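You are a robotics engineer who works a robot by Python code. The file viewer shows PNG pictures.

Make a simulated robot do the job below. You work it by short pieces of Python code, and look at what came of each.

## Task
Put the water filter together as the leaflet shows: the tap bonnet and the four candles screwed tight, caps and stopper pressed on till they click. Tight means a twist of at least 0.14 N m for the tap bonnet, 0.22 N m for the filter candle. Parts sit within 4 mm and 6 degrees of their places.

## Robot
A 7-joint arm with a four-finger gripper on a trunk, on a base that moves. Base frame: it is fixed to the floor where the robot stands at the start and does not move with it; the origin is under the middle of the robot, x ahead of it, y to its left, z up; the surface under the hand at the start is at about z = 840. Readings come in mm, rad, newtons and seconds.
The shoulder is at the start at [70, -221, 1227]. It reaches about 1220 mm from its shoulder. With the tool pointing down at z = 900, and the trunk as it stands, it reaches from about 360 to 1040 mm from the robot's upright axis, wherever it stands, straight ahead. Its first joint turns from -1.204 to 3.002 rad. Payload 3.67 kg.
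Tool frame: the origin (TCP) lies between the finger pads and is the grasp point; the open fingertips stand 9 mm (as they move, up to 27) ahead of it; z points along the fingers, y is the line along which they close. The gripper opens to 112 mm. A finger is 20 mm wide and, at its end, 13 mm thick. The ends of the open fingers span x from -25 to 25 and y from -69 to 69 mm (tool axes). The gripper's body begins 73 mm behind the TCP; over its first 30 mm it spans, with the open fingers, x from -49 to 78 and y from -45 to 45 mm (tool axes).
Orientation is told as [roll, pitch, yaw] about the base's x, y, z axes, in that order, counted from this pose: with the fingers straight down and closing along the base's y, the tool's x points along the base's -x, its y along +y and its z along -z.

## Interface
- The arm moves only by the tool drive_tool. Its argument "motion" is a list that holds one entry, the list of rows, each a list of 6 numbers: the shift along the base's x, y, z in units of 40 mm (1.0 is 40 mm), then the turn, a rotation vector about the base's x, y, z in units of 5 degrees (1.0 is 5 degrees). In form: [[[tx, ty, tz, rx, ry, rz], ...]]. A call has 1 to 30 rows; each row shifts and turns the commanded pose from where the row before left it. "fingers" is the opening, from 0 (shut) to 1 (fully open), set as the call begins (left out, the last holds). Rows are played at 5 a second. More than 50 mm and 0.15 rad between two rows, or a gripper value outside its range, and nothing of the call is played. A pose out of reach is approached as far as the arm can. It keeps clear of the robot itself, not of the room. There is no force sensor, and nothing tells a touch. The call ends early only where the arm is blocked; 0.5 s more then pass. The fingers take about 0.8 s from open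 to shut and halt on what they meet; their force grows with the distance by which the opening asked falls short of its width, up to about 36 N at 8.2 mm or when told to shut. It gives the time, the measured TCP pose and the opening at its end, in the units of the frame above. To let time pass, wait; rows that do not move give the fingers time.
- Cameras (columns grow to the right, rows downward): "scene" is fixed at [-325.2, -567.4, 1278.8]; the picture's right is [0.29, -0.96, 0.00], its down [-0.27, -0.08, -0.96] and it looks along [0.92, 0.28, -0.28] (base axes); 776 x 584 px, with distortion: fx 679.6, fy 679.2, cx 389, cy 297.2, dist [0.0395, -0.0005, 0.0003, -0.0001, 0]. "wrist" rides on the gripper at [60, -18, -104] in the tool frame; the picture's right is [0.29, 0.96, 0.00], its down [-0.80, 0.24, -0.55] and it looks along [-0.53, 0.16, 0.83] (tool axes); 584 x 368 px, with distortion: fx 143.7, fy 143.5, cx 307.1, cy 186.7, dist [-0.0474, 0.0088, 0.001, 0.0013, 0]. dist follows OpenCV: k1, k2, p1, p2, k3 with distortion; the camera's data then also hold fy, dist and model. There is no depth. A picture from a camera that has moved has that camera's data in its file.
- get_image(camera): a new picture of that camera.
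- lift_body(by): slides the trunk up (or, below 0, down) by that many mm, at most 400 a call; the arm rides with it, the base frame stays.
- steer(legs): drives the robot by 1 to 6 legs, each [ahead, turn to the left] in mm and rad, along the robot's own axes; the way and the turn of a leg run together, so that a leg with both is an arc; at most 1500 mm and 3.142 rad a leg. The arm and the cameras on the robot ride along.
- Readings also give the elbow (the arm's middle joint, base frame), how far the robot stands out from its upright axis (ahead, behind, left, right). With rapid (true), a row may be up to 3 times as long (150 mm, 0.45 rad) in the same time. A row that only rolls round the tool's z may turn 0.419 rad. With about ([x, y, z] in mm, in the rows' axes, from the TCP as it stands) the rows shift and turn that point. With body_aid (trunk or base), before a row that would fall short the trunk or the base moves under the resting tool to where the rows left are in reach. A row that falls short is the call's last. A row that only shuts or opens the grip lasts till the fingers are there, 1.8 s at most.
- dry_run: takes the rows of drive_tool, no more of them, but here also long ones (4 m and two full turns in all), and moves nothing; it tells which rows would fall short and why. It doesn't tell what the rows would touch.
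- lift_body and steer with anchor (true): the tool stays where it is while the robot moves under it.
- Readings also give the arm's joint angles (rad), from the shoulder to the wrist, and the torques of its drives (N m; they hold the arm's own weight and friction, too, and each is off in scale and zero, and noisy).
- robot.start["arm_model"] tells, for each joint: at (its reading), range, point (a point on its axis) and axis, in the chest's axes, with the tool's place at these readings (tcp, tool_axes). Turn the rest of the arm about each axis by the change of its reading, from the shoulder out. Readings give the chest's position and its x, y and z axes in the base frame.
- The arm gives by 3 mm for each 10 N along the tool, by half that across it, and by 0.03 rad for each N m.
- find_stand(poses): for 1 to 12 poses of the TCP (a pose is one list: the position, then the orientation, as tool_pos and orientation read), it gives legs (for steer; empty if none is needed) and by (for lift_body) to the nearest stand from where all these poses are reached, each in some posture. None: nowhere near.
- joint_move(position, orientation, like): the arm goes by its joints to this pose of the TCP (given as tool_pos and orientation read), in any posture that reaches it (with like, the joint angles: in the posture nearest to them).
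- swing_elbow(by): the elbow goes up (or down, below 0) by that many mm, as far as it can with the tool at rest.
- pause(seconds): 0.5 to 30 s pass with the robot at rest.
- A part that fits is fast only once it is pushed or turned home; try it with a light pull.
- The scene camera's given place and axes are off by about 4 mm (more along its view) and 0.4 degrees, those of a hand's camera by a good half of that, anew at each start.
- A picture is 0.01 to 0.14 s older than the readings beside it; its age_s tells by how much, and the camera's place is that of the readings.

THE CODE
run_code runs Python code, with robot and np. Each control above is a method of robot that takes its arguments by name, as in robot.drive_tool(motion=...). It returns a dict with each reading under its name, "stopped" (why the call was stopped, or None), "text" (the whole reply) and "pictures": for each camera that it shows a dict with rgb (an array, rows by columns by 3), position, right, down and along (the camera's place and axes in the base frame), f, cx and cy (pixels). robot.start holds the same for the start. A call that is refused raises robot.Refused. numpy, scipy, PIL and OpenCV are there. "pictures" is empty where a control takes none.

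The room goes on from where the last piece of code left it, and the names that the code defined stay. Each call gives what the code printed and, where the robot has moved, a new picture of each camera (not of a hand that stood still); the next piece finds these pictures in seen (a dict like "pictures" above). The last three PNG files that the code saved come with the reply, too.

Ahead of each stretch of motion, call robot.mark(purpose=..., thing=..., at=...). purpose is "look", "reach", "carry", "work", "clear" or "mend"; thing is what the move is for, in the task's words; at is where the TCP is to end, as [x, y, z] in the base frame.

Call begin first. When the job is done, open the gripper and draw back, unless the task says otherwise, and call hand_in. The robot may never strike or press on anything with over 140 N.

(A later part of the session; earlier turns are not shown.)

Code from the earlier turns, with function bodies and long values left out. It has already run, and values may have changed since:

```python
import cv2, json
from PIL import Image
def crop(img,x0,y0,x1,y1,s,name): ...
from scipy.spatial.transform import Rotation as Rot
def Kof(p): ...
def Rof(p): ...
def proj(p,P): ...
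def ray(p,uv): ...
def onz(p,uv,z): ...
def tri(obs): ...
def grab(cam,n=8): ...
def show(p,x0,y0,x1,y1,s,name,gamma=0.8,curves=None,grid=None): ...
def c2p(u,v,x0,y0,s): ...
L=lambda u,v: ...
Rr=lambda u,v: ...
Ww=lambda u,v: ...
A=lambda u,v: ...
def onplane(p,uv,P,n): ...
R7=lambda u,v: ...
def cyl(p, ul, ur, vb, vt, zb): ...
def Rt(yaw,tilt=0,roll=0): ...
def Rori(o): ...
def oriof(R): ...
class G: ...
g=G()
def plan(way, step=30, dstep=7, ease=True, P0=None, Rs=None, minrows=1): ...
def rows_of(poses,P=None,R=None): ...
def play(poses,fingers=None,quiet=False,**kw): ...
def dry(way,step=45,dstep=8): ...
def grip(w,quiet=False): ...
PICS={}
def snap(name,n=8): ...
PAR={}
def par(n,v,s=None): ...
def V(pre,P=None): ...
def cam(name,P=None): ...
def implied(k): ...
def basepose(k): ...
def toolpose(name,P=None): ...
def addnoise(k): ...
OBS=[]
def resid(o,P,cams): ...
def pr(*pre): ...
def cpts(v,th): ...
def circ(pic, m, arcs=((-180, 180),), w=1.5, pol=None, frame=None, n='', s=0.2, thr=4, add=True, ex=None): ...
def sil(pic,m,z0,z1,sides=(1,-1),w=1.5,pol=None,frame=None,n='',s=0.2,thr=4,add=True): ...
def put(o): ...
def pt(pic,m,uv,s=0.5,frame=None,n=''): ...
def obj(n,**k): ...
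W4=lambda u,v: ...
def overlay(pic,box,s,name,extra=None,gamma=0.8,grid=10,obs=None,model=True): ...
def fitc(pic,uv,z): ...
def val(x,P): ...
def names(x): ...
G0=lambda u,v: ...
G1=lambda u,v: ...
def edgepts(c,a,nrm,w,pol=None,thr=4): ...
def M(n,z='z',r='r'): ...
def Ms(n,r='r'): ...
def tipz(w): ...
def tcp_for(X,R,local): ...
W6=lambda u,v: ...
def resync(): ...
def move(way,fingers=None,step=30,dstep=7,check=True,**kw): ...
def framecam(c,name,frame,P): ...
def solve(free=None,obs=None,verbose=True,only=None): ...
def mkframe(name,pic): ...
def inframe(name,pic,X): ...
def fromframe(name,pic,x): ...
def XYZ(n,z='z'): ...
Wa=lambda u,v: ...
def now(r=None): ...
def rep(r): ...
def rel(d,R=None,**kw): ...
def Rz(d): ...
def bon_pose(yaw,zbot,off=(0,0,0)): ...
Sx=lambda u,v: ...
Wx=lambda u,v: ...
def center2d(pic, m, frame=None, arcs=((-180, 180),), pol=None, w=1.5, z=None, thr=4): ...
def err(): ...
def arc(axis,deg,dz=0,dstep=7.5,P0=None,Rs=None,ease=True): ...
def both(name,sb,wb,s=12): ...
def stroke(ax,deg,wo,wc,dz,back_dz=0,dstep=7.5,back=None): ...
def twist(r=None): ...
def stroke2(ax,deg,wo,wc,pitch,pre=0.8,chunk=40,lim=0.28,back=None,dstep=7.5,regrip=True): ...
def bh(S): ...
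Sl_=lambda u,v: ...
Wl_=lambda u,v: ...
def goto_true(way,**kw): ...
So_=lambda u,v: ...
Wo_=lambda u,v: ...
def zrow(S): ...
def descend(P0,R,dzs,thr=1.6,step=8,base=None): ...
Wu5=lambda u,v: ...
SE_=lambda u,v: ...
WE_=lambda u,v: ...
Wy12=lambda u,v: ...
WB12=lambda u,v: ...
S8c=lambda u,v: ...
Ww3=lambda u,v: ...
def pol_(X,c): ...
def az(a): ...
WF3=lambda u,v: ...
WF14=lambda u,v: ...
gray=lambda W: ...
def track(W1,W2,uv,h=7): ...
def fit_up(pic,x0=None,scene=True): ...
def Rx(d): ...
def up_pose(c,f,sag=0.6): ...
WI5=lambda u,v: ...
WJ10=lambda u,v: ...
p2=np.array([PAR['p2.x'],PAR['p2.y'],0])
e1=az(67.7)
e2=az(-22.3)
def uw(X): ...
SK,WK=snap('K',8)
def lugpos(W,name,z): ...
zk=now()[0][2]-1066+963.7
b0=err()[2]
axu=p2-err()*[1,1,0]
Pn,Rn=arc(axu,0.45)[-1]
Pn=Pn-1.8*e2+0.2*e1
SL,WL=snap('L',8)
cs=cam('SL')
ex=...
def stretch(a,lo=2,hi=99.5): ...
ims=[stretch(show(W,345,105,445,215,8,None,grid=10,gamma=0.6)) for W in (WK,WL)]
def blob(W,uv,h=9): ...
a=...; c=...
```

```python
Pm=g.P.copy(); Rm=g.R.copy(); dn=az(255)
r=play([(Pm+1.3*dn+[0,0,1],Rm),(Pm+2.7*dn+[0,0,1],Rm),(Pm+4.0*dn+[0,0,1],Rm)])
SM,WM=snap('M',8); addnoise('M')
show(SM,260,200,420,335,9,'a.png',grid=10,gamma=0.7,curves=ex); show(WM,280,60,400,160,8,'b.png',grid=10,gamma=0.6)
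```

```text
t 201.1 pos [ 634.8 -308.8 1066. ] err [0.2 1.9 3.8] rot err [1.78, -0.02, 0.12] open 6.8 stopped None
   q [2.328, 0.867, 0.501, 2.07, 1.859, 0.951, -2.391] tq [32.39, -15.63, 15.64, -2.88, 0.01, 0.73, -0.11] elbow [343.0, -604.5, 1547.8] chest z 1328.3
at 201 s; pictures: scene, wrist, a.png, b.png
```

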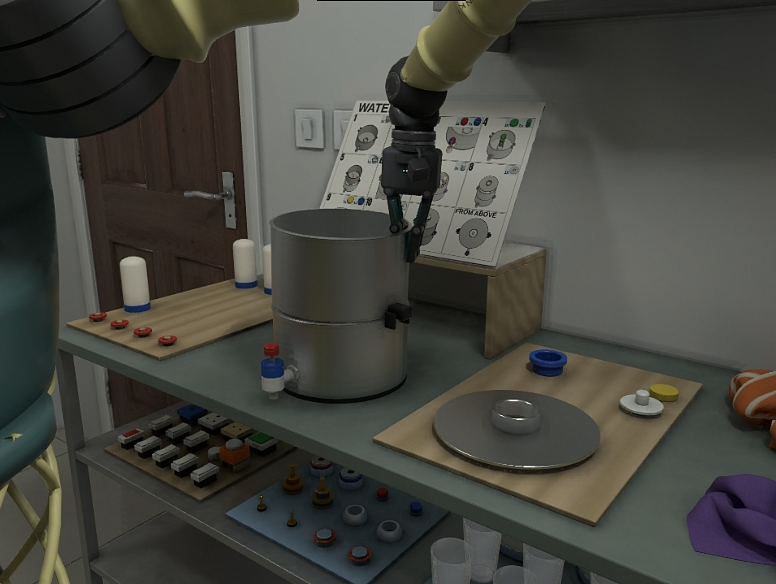

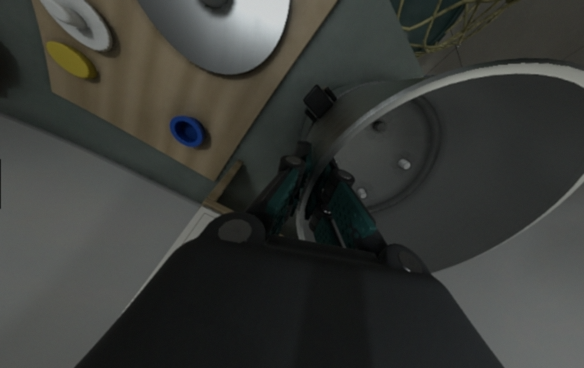

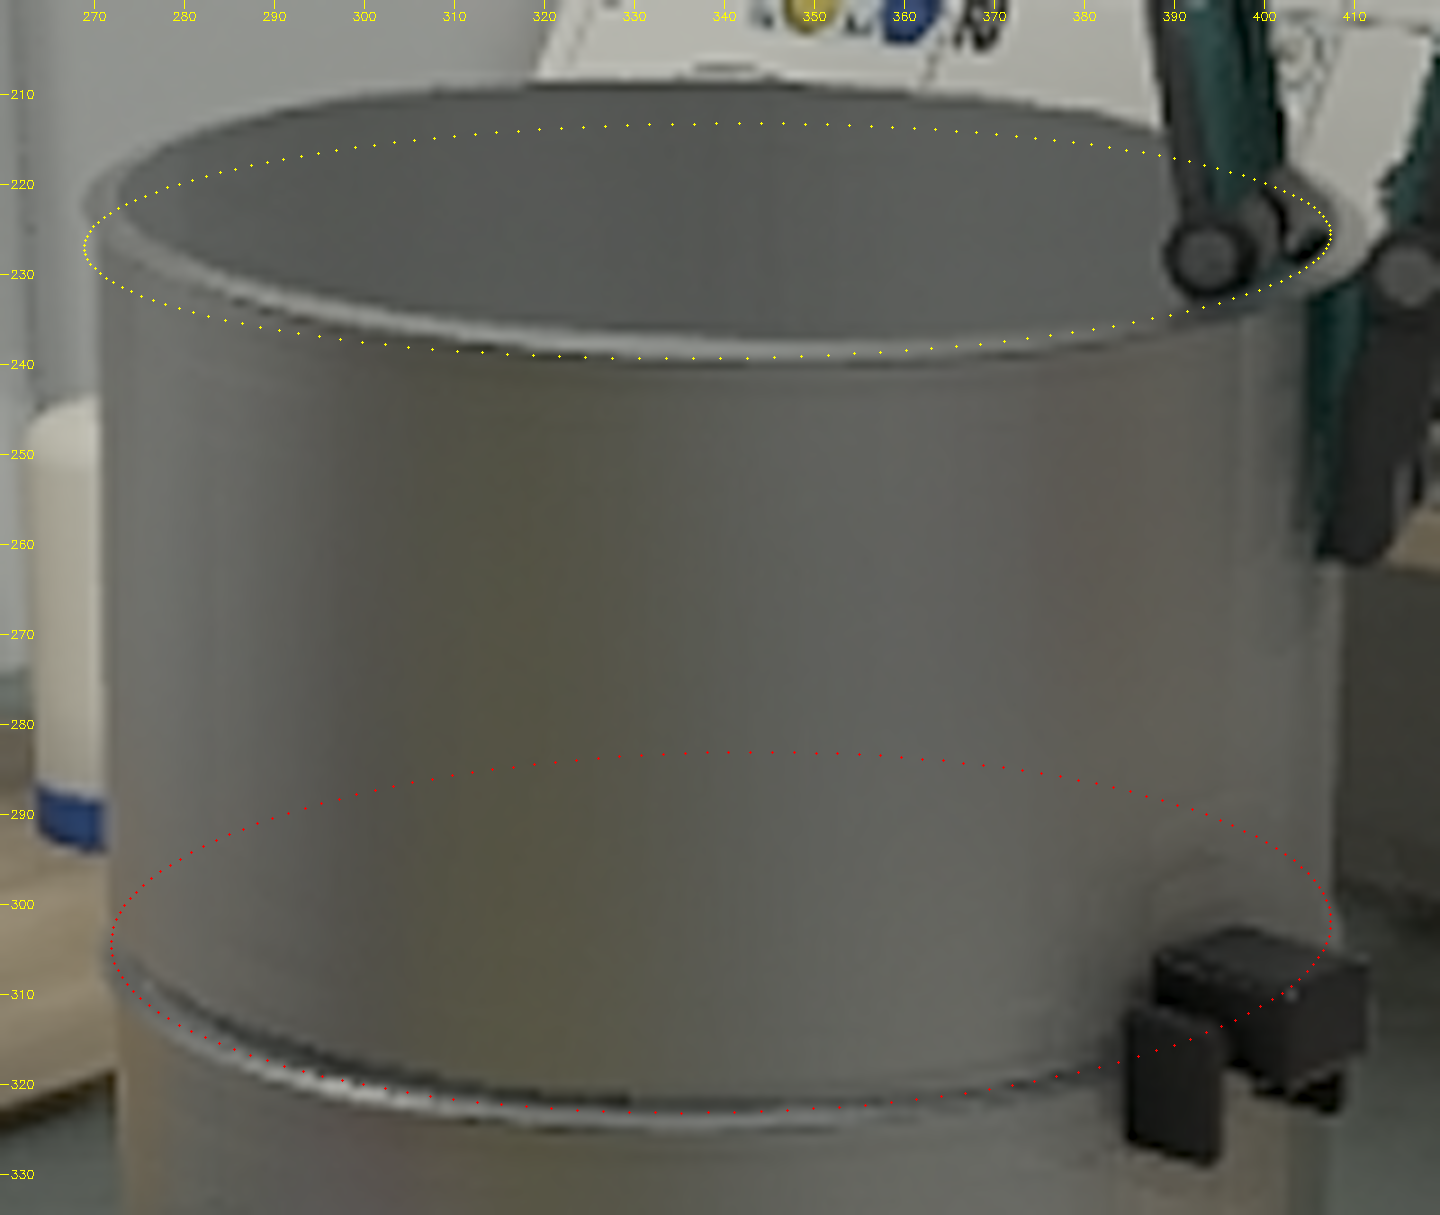

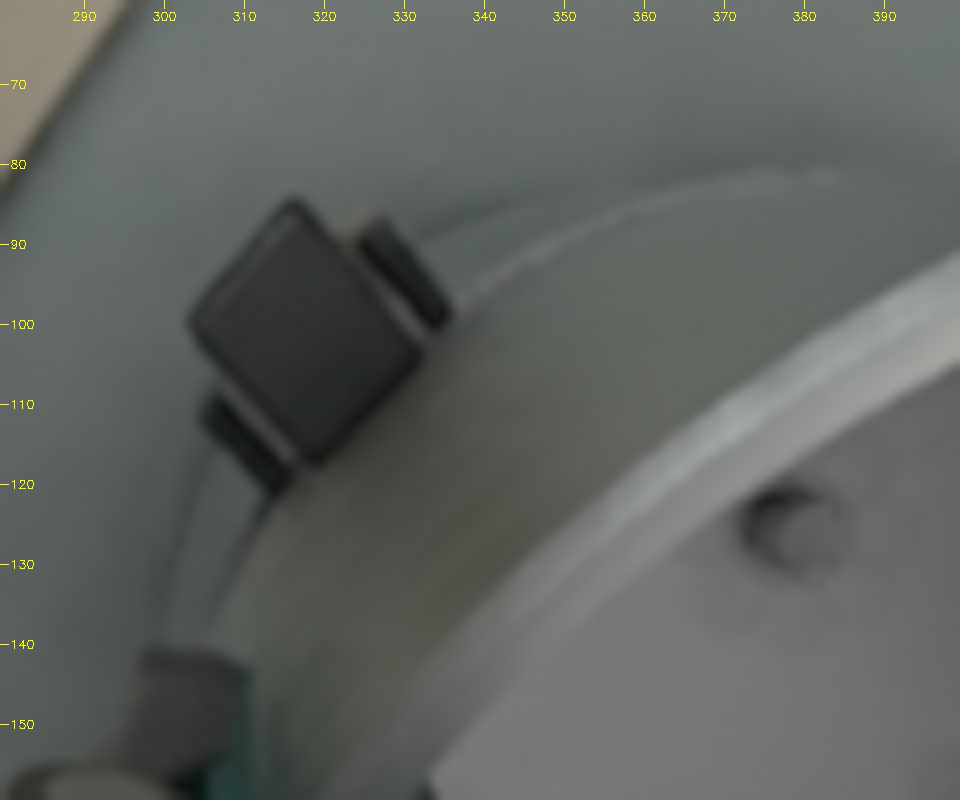

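```python
Xf=np.array([PAR['up.x'],PAR['up.y'],868])+121*az(159.2-180)
ims=[]
def lugbox(c0,a,z0,z1,r0=105,r1=134,hw=11):
    e=az(a); t=az(a+90); return np.array([c0*[1,1,0]+e*rr+t*s*hw+[0,0,z] for rr in(r0,r1) for s in(-1,1) for z in(z0,z1)])
for n in ('WE','Wy','WB','WC','W8','W7','Ww','SH'):
    c=cam(n); B=lugbox(XYZ('up'),159.2-180,859,873)+([-2,0,13] if n=='SH' else 0); q=proj(c,B); u,v=q.mean(0)
    if 15<u<c['rgb'].shape[1]-15 and 15<v<c['rgb'].shape[0]-15:
        a=show(PICS[n],int(u)-20,int(v)-15,int(u)+20,int(v)+15,11,None,gamma=0.6,curves=[(q,(255,0,0))]); a=np.pad(a,((0,330-a.shape[0]),(0,440-a.shape[1]),(0,0))).copy(); cv2.putText(a,n,(5,20),0,0.7,(255,255,0),2); ims.append(a)
while len(ims)%4: ims.append(np.zeros_like(ims[0]))
Image.fromarray(np.vstack([np.hstack(ims[i:i+4]) for i in range(0,len(ims),4)])).save('a.png')
ims=[]
for n in ('WE','Wy','WB','WC','WD','W8','Ww','SE'):
    c=cam(n); B=np.vstack([lugbox(p2-0.55*e2,67.7,953,973,106,123,hw) for hw in(14.2,18.2)]); q=proj(c,B); u,v=q.mean(0); h=max(18,int(np.ptp(q,axis=0).max()/2)+6)
    a=show(PICS[n],int(u)-h,int(v)-h,int(u)+h,int(v)+h,220/h,None,gamma=0.6,curves=[(q,(255,0,0))]); a=a[:440,:440]; a=np.pad(a,((0,440-a.shape[0]),(0,440-a.shape[1]),(0,0))).copy(); cv2.putText(a,n,(5,20),0,0.7,(255,255,0),2); ims.append(a)
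Image.fromarray(np.vstack([np.hstack(ims[i:i+4]) for i in range(0,len(ims),4)])).save('b.png')
```

```text
at 201 s; pictures: a.png, b.png
```

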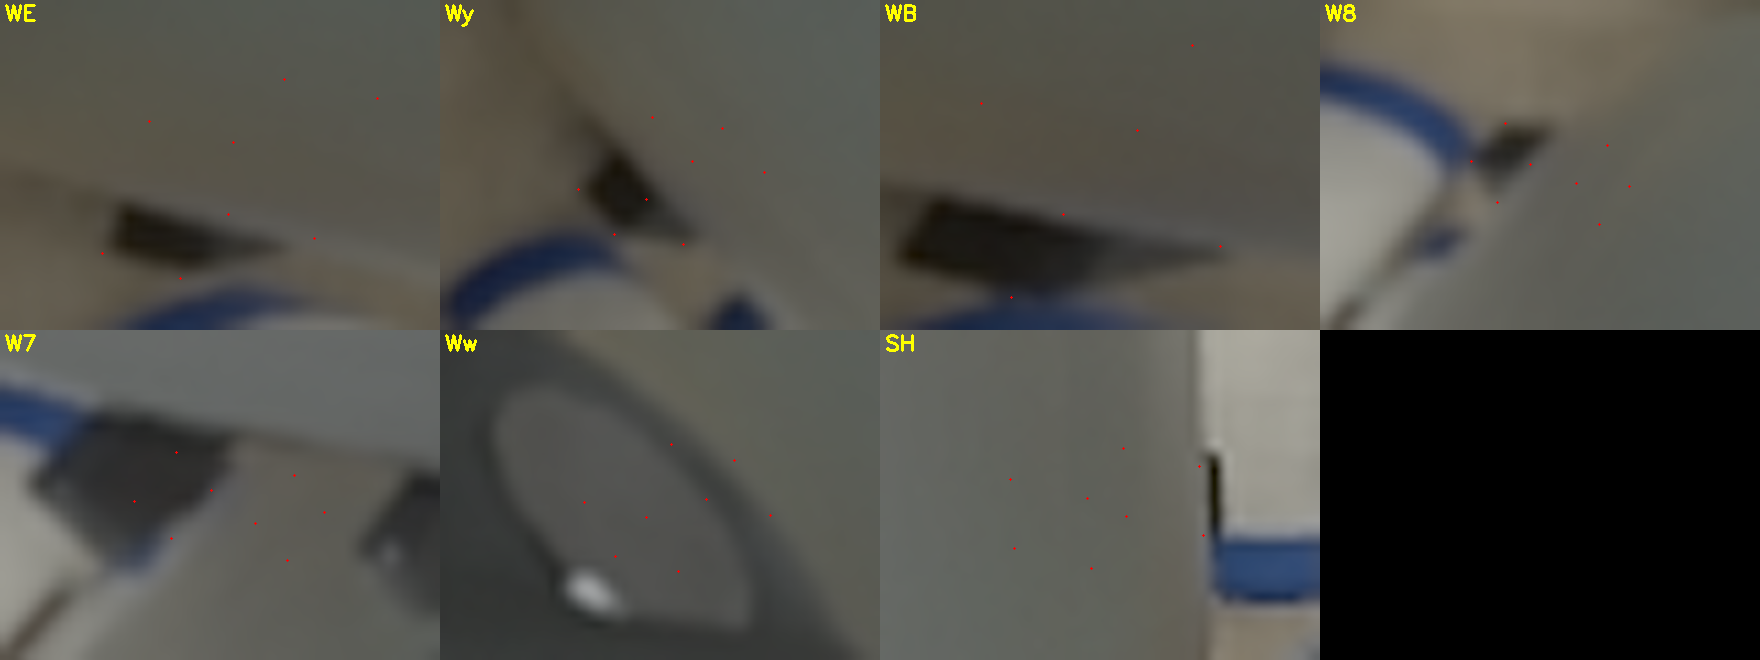

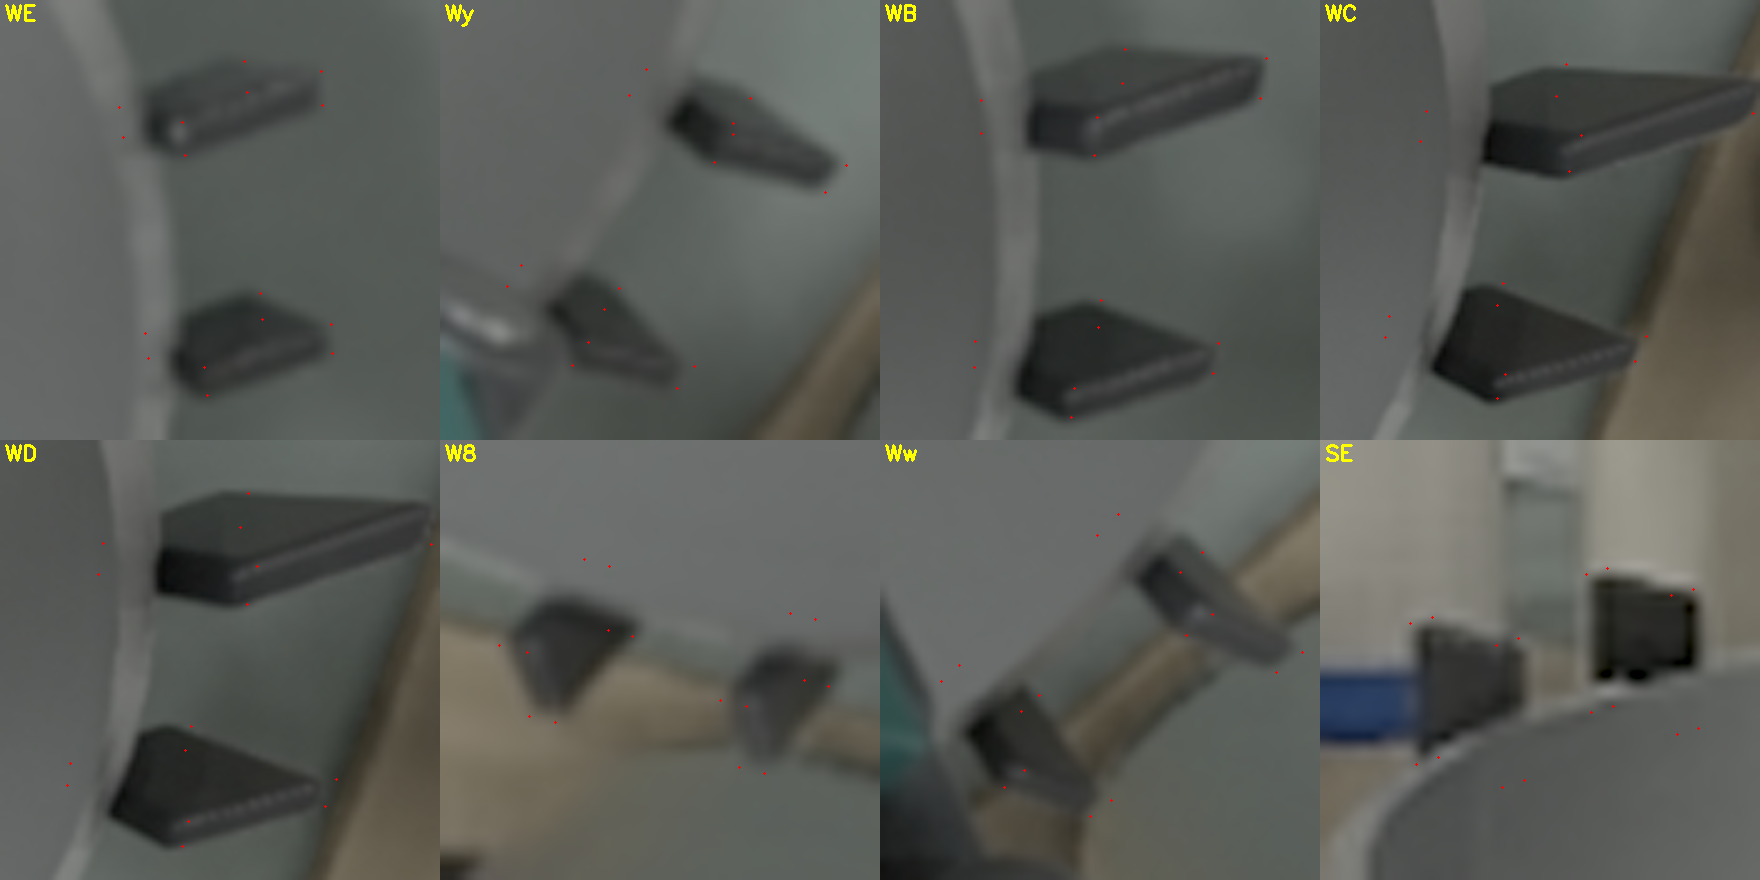

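```python
axn=p2-115*e1-0.5*e2-err()*[1,1,0]
def state(tag):
    P,R=now(); e=np.degrees(Rot.from_matrix(R@g.R.T).as_rotvec()); W=grab('wrist',3); W.update(tool_pos=np.array(g.last['tool_pos']),orientation=g.last['orientation'],cam='wrist'); PICS['W_']=W
    c=cam('W_'); X=onz(c,[blob(W,(404,163)),blob(W,(362,192.5),6)],971); S=grab('scene',3)
    col=S['rgb'][203:218,328:345].mean((1,2)); row=203+np.clip((col-col[-1])/(col[:3].mean()-col[-1]),0,1).sum()
    print(tag,'err',P-g.P,'rot',e.round(2).tolist(),'studs',[uw(x) for x in X],'mid',uw(X.mean(0)),'back rim row',round(row,1)); return e,row
e,row0=state('start')
for k,d in enumerate((0.8,0.7,0.6)):
    play(arc(axn,d,ease=False),quiet=True); e,row=state(k)
    if row>row0+1.5: break
SN,WN=snap('N',8); addnoise('N')
show(SN,260,200,420,335,7,'a.png',grid=10,gamma=0.7,curves=ex); show(WN,280,60,400,160,7,'b.png',grid=10,gamma=0.6)
```

```text
start err [0.2 1.9 3.8] rot [1.78, -0.02, 0.12] studs [[-41.8, 41.5], [38.7, 40.5]] mid [-1.5, 41.0] back rim row 208.5
0 err [0.1 0.9 4.7] rot [1.74, -0.11, -0.45] studs [[-42.0, 40.9], [38.8, 40.9]] mid [-1.6, 40.9] back rim row 208.4
1 err [0.2 1.  4.6] rot [1.83, -0.15, -0.24] studs [[-44.3, 40.9], [36.5, 42.1]] mid [-3.9, 41.5] back rim row 208.5
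2 err [0.8 0.7 4.6] rot [1.83, 0.04, -0.67] studs [[-44.4, 40.8], [36.3, 42.0]] mid [-4.1, 41.4] back rim row 208.5
at 203 s; pictures: scene, wrist, a.png, b.png
```

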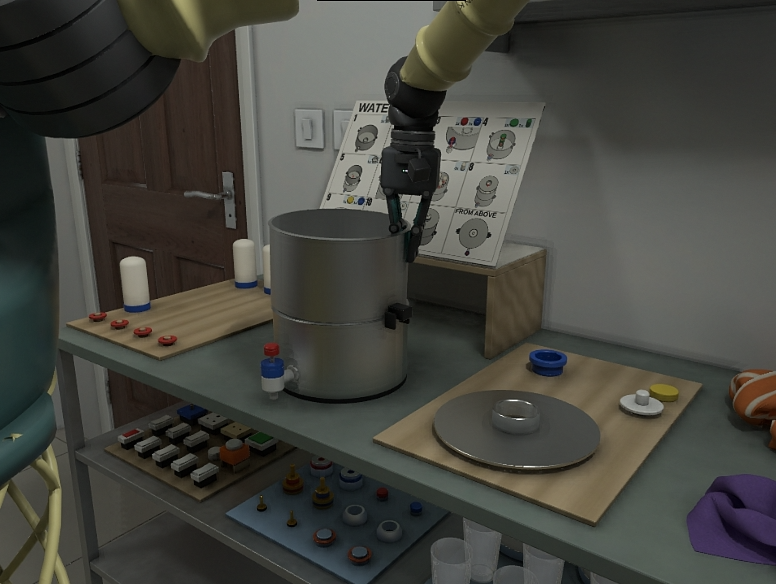

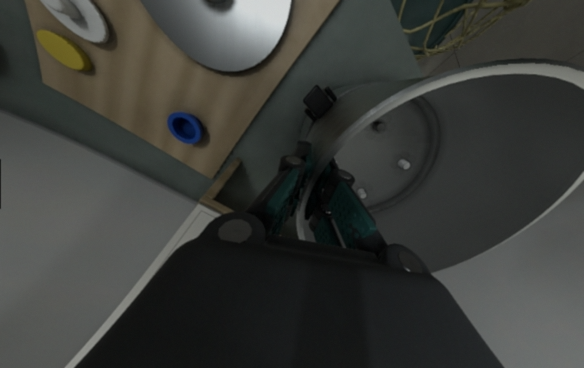

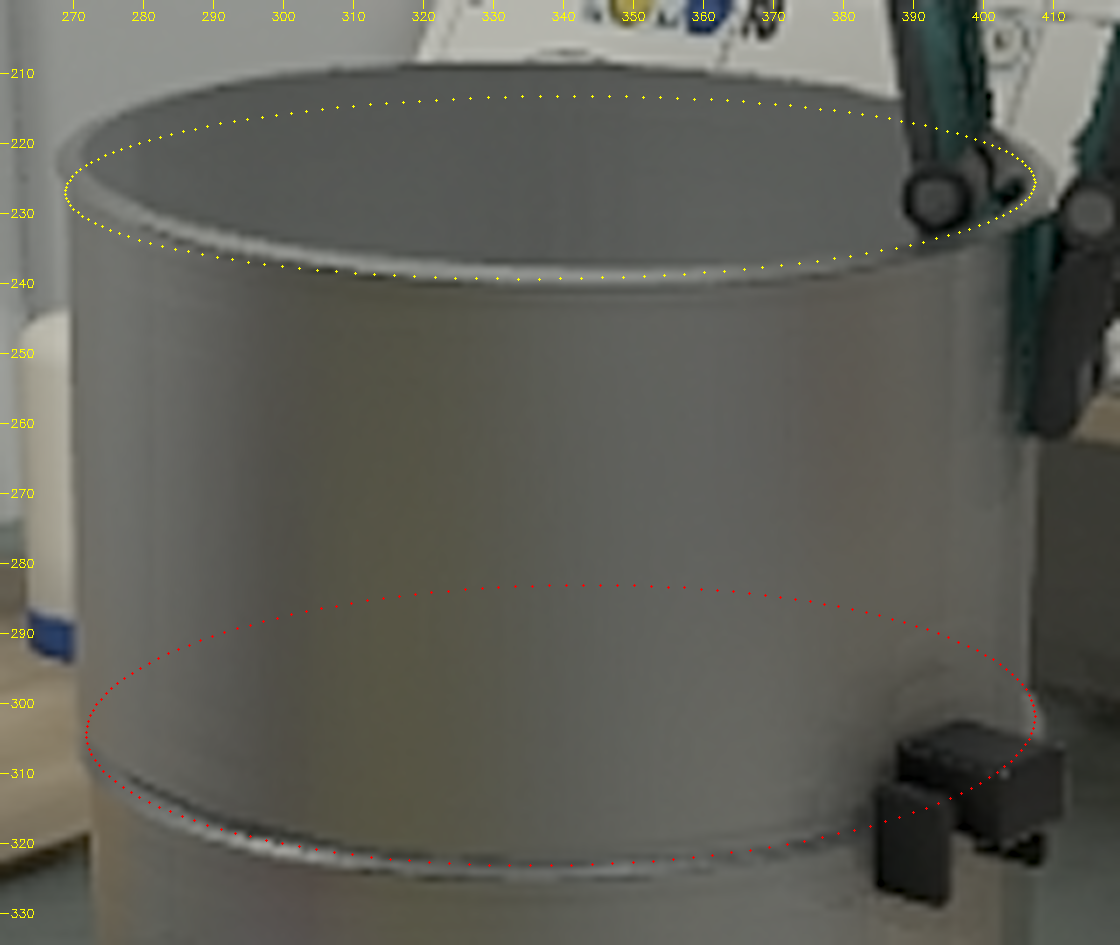

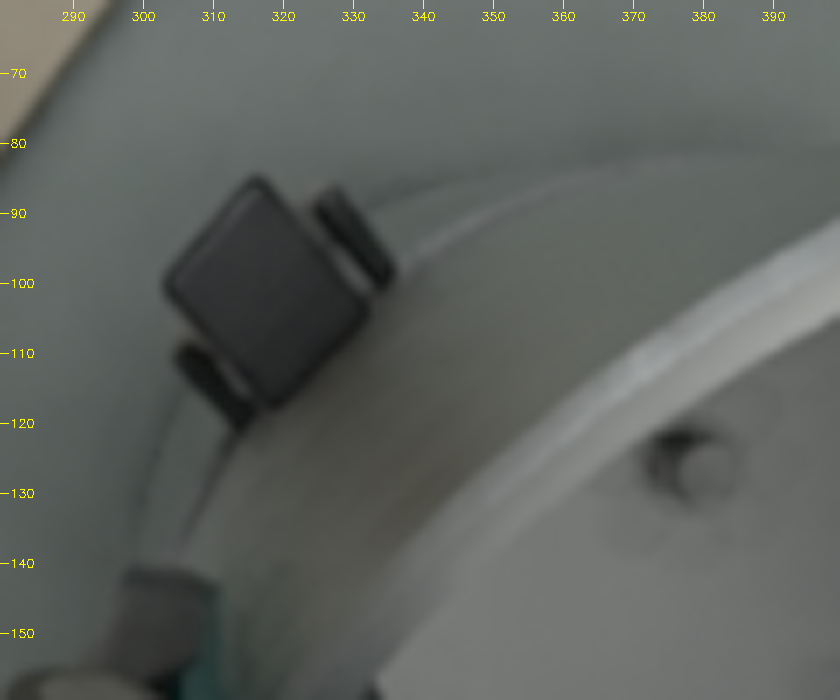

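```python
for k,d in enumerate((-2.8,-0.6,-0.6,-0.6)):
    play(arc(axn,d,dstep=1.0,ease=False),quiet=True); e,row=state(k)
    if row>row0+1.5: break
SO,WO=snap('O',8); addnoise('O')
show(SO,260,200,420,335,7,'a.png',grid=10,gamma=0.7,curves=ex); show(WO,280,60,400,160,7,'b.png',grid=10,gamma=0.6)
```

```text
0 err [0.1 1.9 3.3] rot [1.74, 0.29, 0.4] studs [[-40.9, 39.9], [39.3, 39.3]] mid [-0.8, 39.6] back rim row 209.1
1 err [0.2 1.9 3.5] rot [1.62, 0.27, 0.76] studs [[-40.3, 39.2], [39.9, 38.3]] mid [-0.2, 38.7] back rim row 209.1
2 err [-0.1  3.1  3.5] rot [1.68, 0.27, 1.0] studs [[-40.4, 39.7], [39.5, 38.9]] mid [-0.4, 39.3] back rim row 209.1
3 err [-0.9  1.8  3.6] rot [1.66, 0.51, 1.06] studs [[-39.5, 38.9], [40.5, 36.4]] mid [0.5, 37.7] back rim row 209.1
at 205 s; pictures: scene, wrist, a.png, b.png
```

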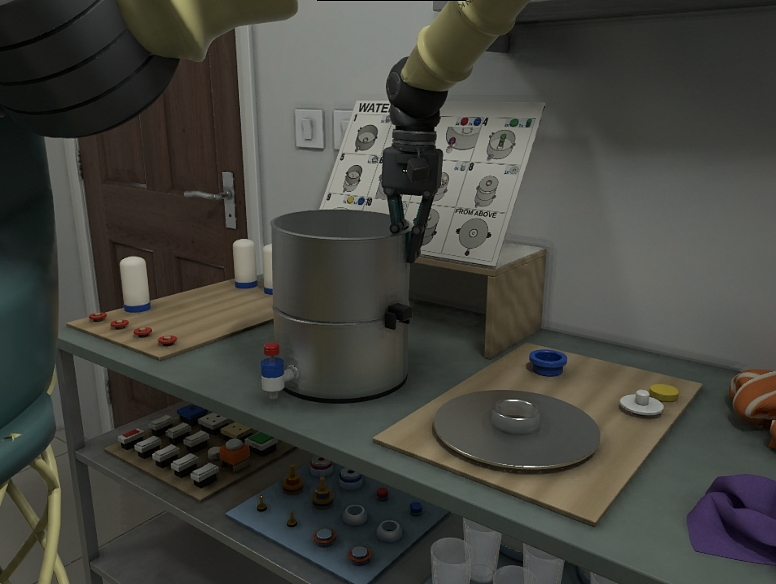

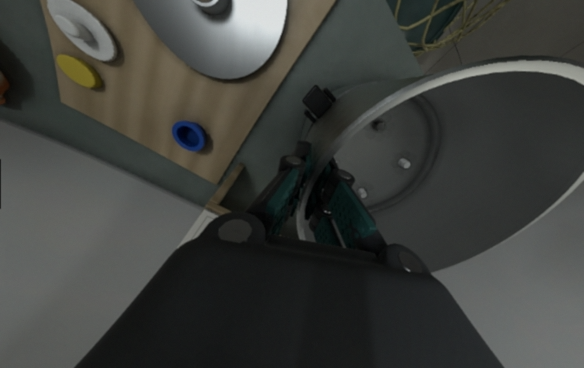

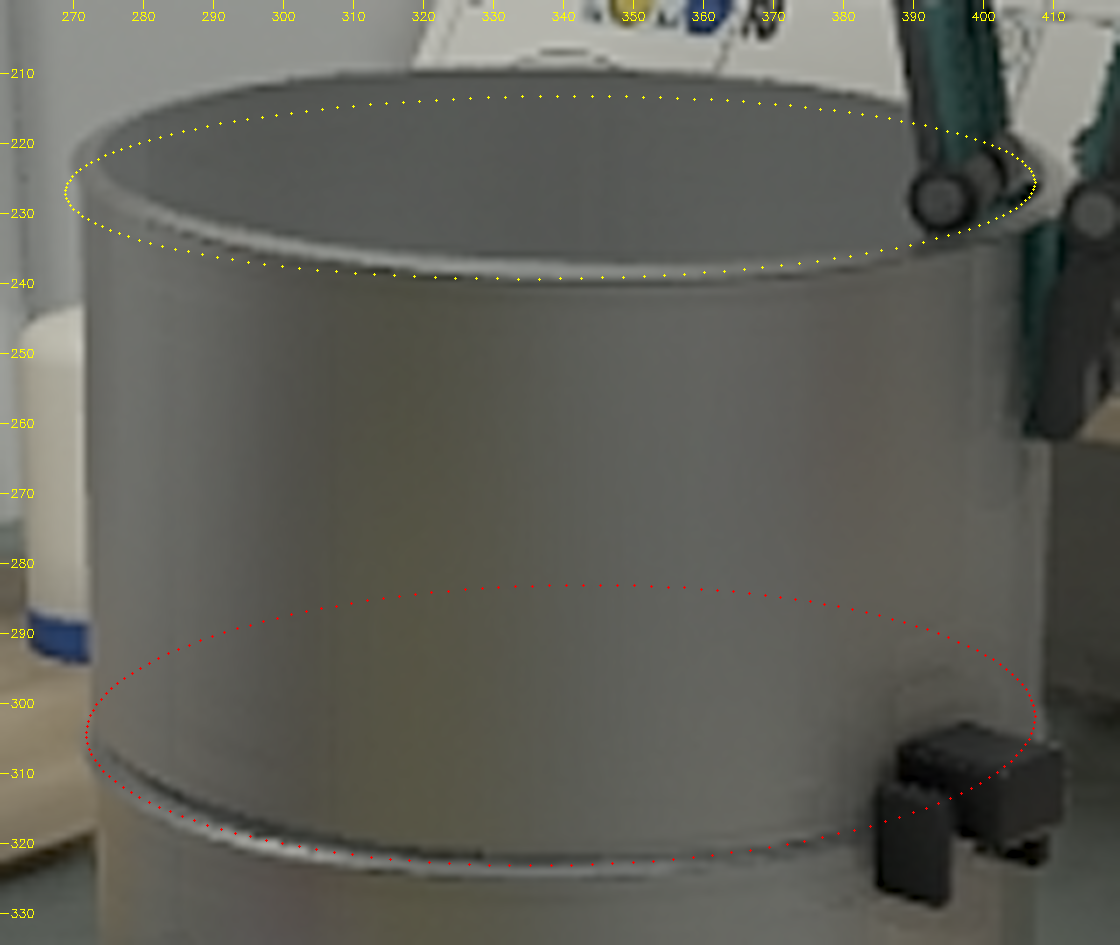

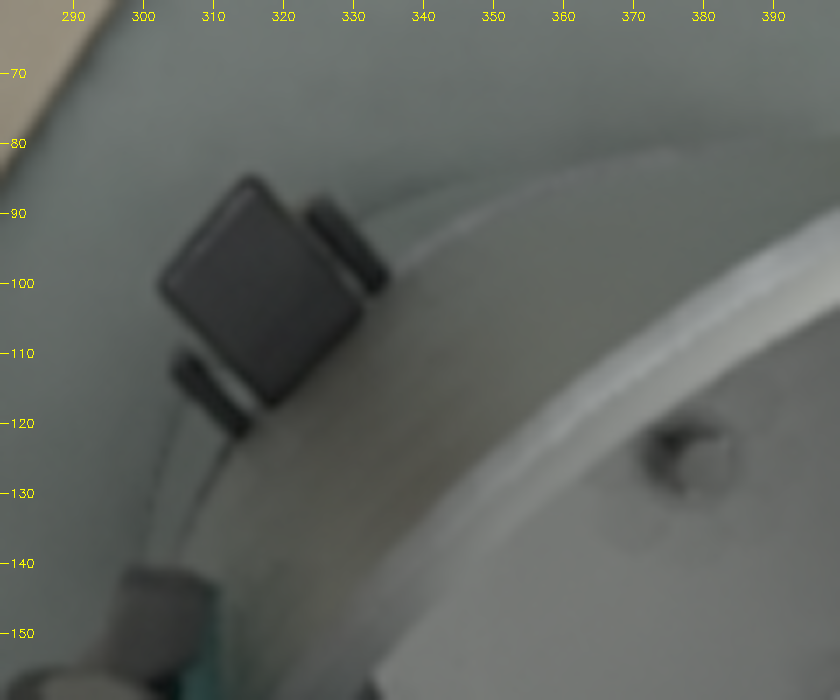

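```python
Pn,Rn=arc(axn,1.2)[-1]; far=az(94)
poses=[(Pn+far*2.0,Rn@Rx(0.6)),(Pn+far*3.8,Rn@Rx(1.2)),(Pn+far*5.0,Rn@Rx(1.7))]
r=play(poses); state('level')
SP,WP_=snap('P',8); addnoise('P')
show(SP,260,200,420,335,7,'a.png',grid=10,gamma=0.7,curves=ex); show(WP_,280,60,400,160,7,'b.png',grid=10,gamma=0.6)
```

```text
t 205.9 pos [ 634.9 -307.5 1065.2] err [ 0.6 -0.7  3. ] rot err [1.18, 0.59, 0.04] open 6.8 stopped None
   q [2.33, 0.829, 0.49, 2.07, 1.854, 0.956, -2.342] tq [35.15, -14.37, 17.18, -4.09, 0.11, -0.43, -0.05] elbow [356.2, -591.2, 1557.8] chest z 1329.2
level err [ 0.6 -0.7  3. ] rot [1.18, 0.59, 0.04] studs [[-37.5, 33.6], [39.6, 31.6]] mid [1.0, 32.6] back rim row 211.5
at 206 s; pictures: scene, wrist, a.png, b.png
```

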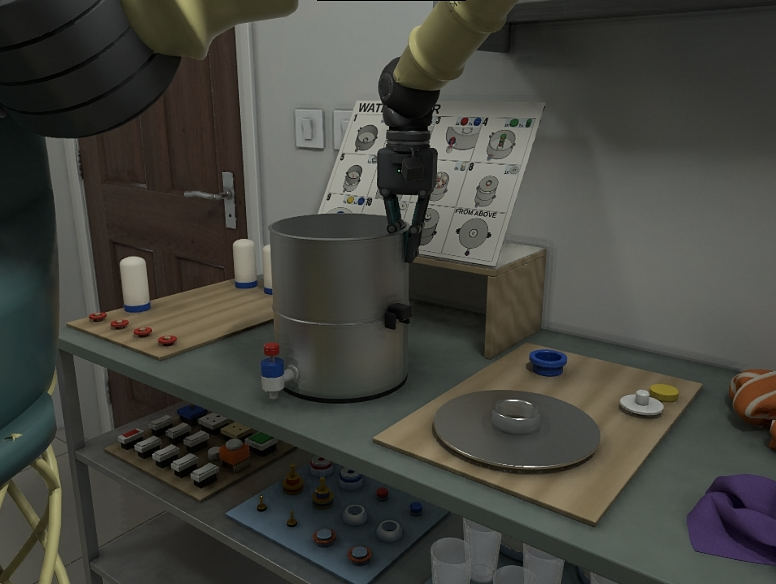

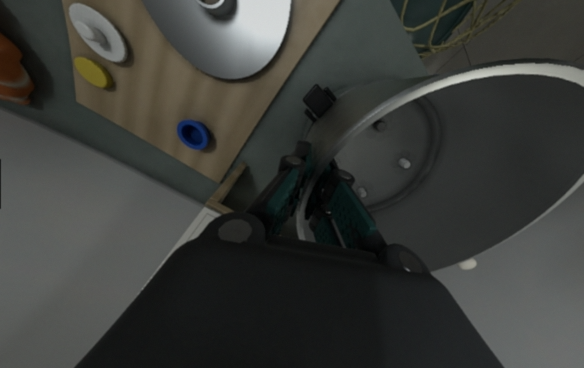

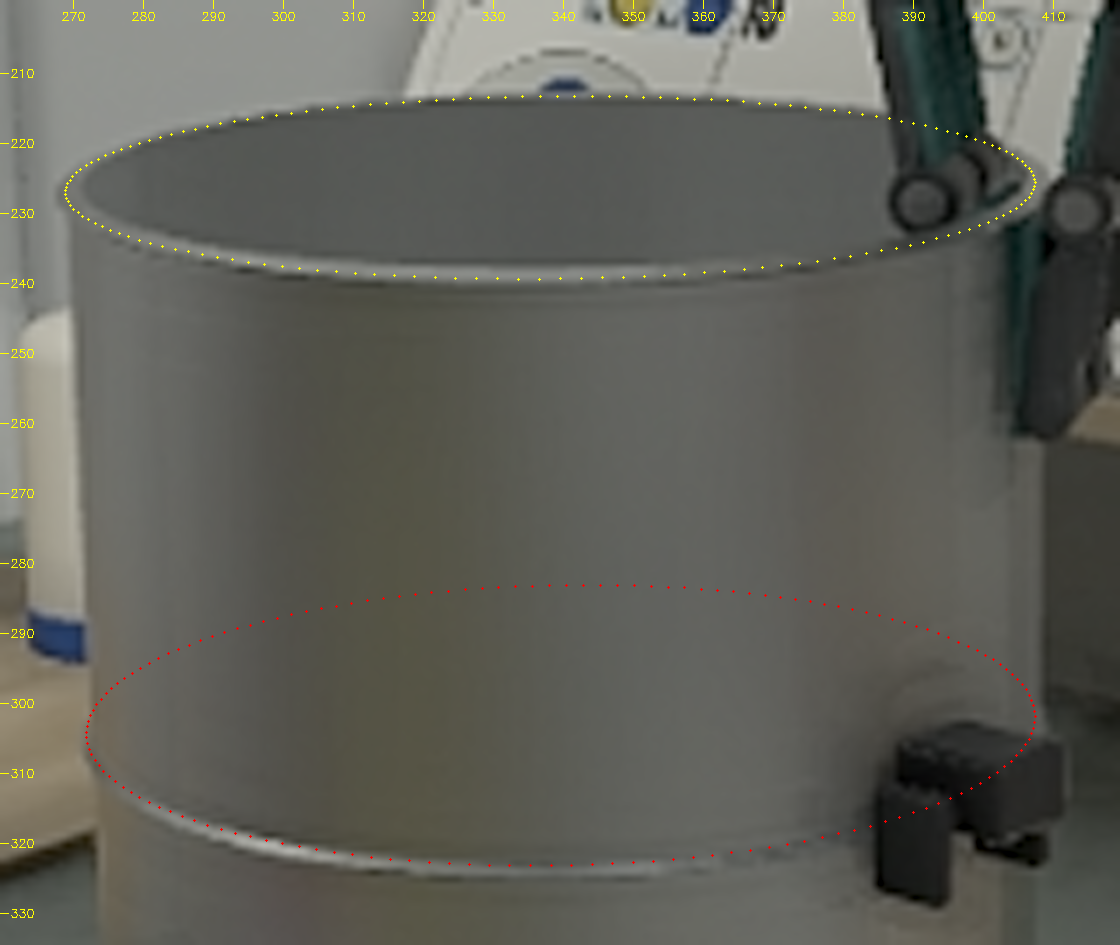

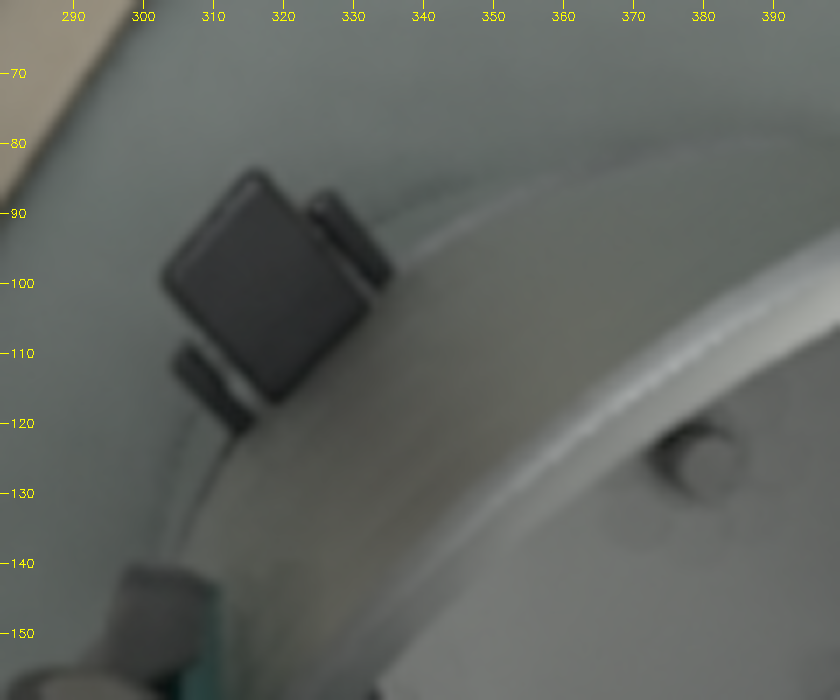

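```python
import inspect
print(now(), g.P, g.last.keys())
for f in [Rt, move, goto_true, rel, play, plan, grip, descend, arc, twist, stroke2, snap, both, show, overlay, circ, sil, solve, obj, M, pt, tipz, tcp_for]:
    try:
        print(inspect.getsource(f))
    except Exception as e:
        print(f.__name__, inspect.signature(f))
print(list(PAR.keys()) if hasattr(PAR,'keys') else PAR)
```

```text
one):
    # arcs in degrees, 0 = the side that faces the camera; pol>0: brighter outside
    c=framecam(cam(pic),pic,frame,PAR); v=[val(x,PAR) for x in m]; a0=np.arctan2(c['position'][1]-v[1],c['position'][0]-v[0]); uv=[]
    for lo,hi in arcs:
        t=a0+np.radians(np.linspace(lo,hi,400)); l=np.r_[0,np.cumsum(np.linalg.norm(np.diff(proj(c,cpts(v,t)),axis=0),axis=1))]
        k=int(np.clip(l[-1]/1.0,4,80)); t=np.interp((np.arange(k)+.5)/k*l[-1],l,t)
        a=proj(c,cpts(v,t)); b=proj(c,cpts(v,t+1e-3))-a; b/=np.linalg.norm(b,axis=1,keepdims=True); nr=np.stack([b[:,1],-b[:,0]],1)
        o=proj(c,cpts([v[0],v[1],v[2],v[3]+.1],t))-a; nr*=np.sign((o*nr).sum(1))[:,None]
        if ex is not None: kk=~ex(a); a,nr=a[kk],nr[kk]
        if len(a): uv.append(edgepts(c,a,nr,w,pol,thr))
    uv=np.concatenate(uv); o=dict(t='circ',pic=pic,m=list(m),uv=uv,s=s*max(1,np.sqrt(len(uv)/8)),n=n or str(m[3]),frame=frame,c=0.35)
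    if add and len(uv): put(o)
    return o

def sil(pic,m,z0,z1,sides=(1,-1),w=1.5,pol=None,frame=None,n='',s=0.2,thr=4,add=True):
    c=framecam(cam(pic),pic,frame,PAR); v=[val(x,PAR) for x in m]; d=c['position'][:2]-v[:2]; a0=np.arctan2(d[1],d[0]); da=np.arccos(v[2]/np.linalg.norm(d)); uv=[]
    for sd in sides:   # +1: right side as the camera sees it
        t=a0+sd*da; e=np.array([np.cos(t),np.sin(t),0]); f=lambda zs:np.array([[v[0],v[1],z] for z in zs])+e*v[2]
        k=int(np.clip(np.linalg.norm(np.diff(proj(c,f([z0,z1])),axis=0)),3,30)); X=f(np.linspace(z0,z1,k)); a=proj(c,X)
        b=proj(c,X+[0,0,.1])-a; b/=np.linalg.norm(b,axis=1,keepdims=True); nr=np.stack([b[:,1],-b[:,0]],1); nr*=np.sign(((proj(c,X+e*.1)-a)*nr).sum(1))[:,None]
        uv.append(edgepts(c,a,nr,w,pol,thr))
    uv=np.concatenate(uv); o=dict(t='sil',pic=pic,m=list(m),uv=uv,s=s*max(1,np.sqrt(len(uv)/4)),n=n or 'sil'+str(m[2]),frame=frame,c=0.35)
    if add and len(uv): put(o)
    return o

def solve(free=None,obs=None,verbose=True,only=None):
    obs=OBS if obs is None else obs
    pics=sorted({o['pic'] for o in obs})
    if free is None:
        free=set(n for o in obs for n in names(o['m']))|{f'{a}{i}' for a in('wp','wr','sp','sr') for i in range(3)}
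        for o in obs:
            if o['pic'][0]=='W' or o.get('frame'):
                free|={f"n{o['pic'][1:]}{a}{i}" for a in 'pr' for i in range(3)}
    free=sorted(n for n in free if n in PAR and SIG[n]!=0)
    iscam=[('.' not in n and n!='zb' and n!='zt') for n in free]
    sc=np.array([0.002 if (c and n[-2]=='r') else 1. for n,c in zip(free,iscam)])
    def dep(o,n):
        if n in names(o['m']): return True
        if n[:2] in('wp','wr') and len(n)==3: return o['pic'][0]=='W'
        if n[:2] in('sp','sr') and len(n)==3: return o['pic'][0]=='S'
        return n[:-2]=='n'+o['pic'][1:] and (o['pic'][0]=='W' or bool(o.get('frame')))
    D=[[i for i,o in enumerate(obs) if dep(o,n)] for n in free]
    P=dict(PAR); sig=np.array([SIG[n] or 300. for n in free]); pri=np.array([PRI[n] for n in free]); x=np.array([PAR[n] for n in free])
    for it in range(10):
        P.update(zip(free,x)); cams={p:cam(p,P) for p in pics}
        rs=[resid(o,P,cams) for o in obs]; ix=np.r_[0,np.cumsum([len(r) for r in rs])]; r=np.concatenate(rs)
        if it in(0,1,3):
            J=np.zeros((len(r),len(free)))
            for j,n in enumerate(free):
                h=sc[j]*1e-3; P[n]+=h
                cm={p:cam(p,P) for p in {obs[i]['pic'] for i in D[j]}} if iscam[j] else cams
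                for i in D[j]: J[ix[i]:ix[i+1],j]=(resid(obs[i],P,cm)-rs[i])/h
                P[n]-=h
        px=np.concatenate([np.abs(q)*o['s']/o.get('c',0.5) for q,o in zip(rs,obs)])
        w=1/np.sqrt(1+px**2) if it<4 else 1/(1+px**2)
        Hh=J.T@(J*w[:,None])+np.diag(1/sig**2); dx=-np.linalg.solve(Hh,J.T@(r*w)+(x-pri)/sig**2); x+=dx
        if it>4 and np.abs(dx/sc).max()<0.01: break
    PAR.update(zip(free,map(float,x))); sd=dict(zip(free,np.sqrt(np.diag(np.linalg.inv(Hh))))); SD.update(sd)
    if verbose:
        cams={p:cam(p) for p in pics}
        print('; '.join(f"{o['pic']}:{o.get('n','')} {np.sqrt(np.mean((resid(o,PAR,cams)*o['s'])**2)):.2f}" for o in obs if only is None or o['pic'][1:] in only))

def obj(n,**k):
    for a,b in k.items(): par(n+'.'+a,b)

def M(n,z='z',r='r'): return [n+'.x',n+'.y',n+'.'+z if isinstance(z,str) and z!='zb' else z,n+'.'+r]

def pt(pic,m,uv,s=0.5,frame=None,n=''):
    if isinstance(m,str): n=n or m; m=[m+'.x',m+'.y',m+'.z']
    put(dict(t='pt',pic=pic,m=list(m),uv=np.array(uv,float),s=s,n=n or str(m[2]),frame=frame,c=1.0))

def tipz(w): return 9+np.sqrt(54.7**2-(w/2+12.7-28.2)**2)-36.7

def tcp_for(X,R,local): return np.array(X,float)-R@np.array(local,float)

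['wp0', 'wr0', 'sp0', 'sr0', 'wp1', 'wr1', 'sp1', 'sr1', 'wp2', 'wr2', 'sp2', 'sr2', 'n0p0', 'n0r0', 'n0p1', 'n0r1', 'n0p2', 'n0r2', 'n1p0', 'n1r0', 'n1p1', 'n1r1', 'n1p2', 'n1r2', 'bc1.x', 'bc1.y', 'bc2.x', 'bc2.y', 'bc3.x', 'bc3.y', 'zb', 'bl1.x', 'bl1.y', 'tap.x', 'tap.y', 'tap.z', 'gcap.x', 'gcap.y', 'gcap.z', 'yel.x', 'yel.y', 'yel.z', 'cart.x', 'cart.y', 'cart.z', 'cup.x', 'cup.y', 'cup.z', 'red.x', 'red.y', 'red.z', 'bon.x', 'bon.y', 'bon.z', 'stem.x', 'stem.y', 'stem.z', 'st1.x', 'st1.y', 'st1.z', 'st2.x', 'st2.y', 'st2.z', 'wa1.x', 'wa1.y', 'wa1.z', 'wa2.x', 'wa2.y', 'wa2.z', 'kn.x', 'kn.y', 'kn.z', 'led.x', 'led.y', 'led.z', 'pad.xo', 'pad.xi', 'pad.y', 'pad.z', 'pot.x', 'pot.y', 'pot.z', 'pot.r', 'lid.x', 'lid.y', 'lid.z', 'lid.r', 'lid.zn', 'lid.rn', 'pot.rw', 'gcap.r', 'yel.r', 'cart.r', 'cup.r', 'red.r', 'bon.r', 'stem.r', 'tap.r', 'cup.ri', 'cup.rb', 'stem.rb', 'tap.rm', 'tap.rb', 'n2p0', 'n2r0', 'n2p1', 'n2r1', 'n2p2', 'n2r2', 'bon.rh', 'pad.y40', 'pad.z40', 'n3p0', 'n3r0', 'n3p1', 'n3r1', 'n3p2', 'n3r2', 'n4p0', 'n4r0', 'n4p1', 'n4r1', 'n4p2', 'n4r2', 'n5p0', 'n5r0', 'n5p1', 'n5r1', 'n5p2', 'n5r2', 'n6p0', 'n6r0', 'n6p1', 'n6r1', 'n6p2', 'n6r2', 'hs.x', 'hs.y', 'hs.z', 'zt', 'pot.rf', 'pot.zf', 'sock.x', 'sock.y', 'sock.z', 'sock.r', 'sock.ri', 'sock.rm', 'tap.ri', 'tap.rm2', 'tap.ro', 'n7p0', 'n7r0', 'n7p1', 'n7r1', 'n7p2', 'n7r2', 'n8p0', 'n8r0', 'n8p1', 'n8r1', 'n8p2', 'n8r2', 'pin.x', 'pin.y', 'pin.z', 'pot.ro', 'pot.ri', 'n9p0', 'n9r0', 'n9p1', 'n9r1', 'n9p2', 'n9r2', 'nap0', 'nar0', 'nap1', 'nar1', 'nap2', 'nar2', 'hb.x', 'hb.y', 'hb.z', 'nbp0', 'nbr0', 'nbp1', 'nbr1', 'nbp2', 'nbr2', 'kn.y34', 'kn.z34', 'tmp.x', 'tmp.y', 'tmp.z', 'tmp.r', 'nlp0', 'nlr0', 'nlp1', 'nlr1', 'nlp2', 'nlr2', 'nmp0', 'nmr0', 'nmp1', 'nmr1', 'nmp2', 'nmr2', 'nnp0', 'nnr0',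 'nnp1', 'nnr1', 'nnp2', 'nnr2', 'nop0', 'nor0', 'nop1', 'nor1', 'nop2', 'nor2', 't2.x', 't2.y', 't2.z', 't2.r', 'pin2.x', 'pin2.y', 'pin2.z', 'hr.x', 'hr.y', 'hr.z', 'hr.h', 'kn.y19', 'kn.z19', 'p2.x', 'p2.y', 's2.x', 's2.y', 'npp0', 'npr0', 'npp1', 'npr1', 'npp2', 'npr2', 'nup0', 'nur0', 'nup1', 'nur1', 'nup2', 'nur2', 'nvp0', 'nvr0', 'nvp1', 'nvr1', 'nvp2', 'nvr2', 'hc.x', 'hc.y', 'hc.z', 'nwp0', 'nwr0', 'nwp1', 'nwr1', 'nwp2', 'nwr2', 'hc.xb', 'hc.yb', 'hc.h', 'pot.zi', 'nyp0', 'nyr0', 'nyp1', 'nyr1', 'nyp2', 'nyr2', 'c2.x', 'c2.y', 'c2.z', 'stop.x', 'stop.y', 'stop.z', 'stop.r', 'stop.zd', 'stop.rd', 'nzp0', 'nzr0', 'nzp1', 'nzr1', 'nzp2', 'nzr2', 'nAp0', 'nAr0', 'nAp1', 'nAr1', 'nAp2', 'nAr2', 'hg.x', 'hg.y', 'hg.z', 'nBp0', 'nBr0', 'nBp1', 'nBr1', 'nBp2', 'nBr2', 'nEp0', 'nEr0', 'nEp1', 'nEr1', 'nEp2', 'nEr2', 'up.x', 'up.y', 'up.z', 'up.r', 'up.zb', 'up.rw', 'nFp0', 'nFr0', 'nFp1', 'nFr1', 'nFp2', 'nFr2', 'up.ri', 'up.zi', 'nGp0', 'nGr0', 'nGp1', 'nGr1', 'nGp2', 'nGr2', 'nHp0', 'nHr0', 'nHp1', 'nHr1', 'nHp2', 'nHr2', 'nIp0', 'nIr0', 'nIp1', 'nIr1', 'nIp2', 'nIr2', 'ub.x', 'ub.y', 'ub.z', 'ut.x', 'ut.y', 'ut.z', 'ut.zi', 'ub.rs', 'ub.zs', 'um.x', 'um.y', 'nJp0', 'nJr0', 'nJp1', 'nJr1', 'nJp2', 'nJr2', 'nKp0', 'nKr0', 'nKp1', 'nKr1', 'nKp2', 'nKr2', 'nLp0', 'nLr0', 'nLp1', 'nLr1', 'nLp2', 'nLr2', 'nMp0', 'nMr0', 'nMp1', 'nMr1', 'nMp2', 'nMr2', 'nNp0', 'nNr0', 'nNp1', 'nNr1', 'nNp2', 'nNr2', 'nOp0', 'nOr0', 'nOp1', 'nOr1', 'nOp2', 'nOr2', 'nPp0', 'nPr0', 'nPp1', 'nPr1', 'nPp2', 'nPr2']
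at 206 s; pictures: none, as the robot has not moved
```

```python
print(now(), g.P, g.last.keys())
```

```text
(array([ 634.9, -307.5, 1065.2]), array([[-1. , -0.1, -0. ],
       [-0.1,  1. ,  0. ],
       [ 0. ,  0. , -1. ]])) [ 634.3 -306.8 1062.2] dict_keys(['stopped', 'text', 'time_s', 'tool_pos', 'orientation', 'opening', 'joint angles', 'joint torques', 'elbow', "joints allow a turn about the tool's z of", 'trunk travel left (down, up)', 'robot x, y, heading', 'stands out', 'chest position', 'chest axes', 'pictures'])
at 206 s; pictures: none, as the robot has not moved
```

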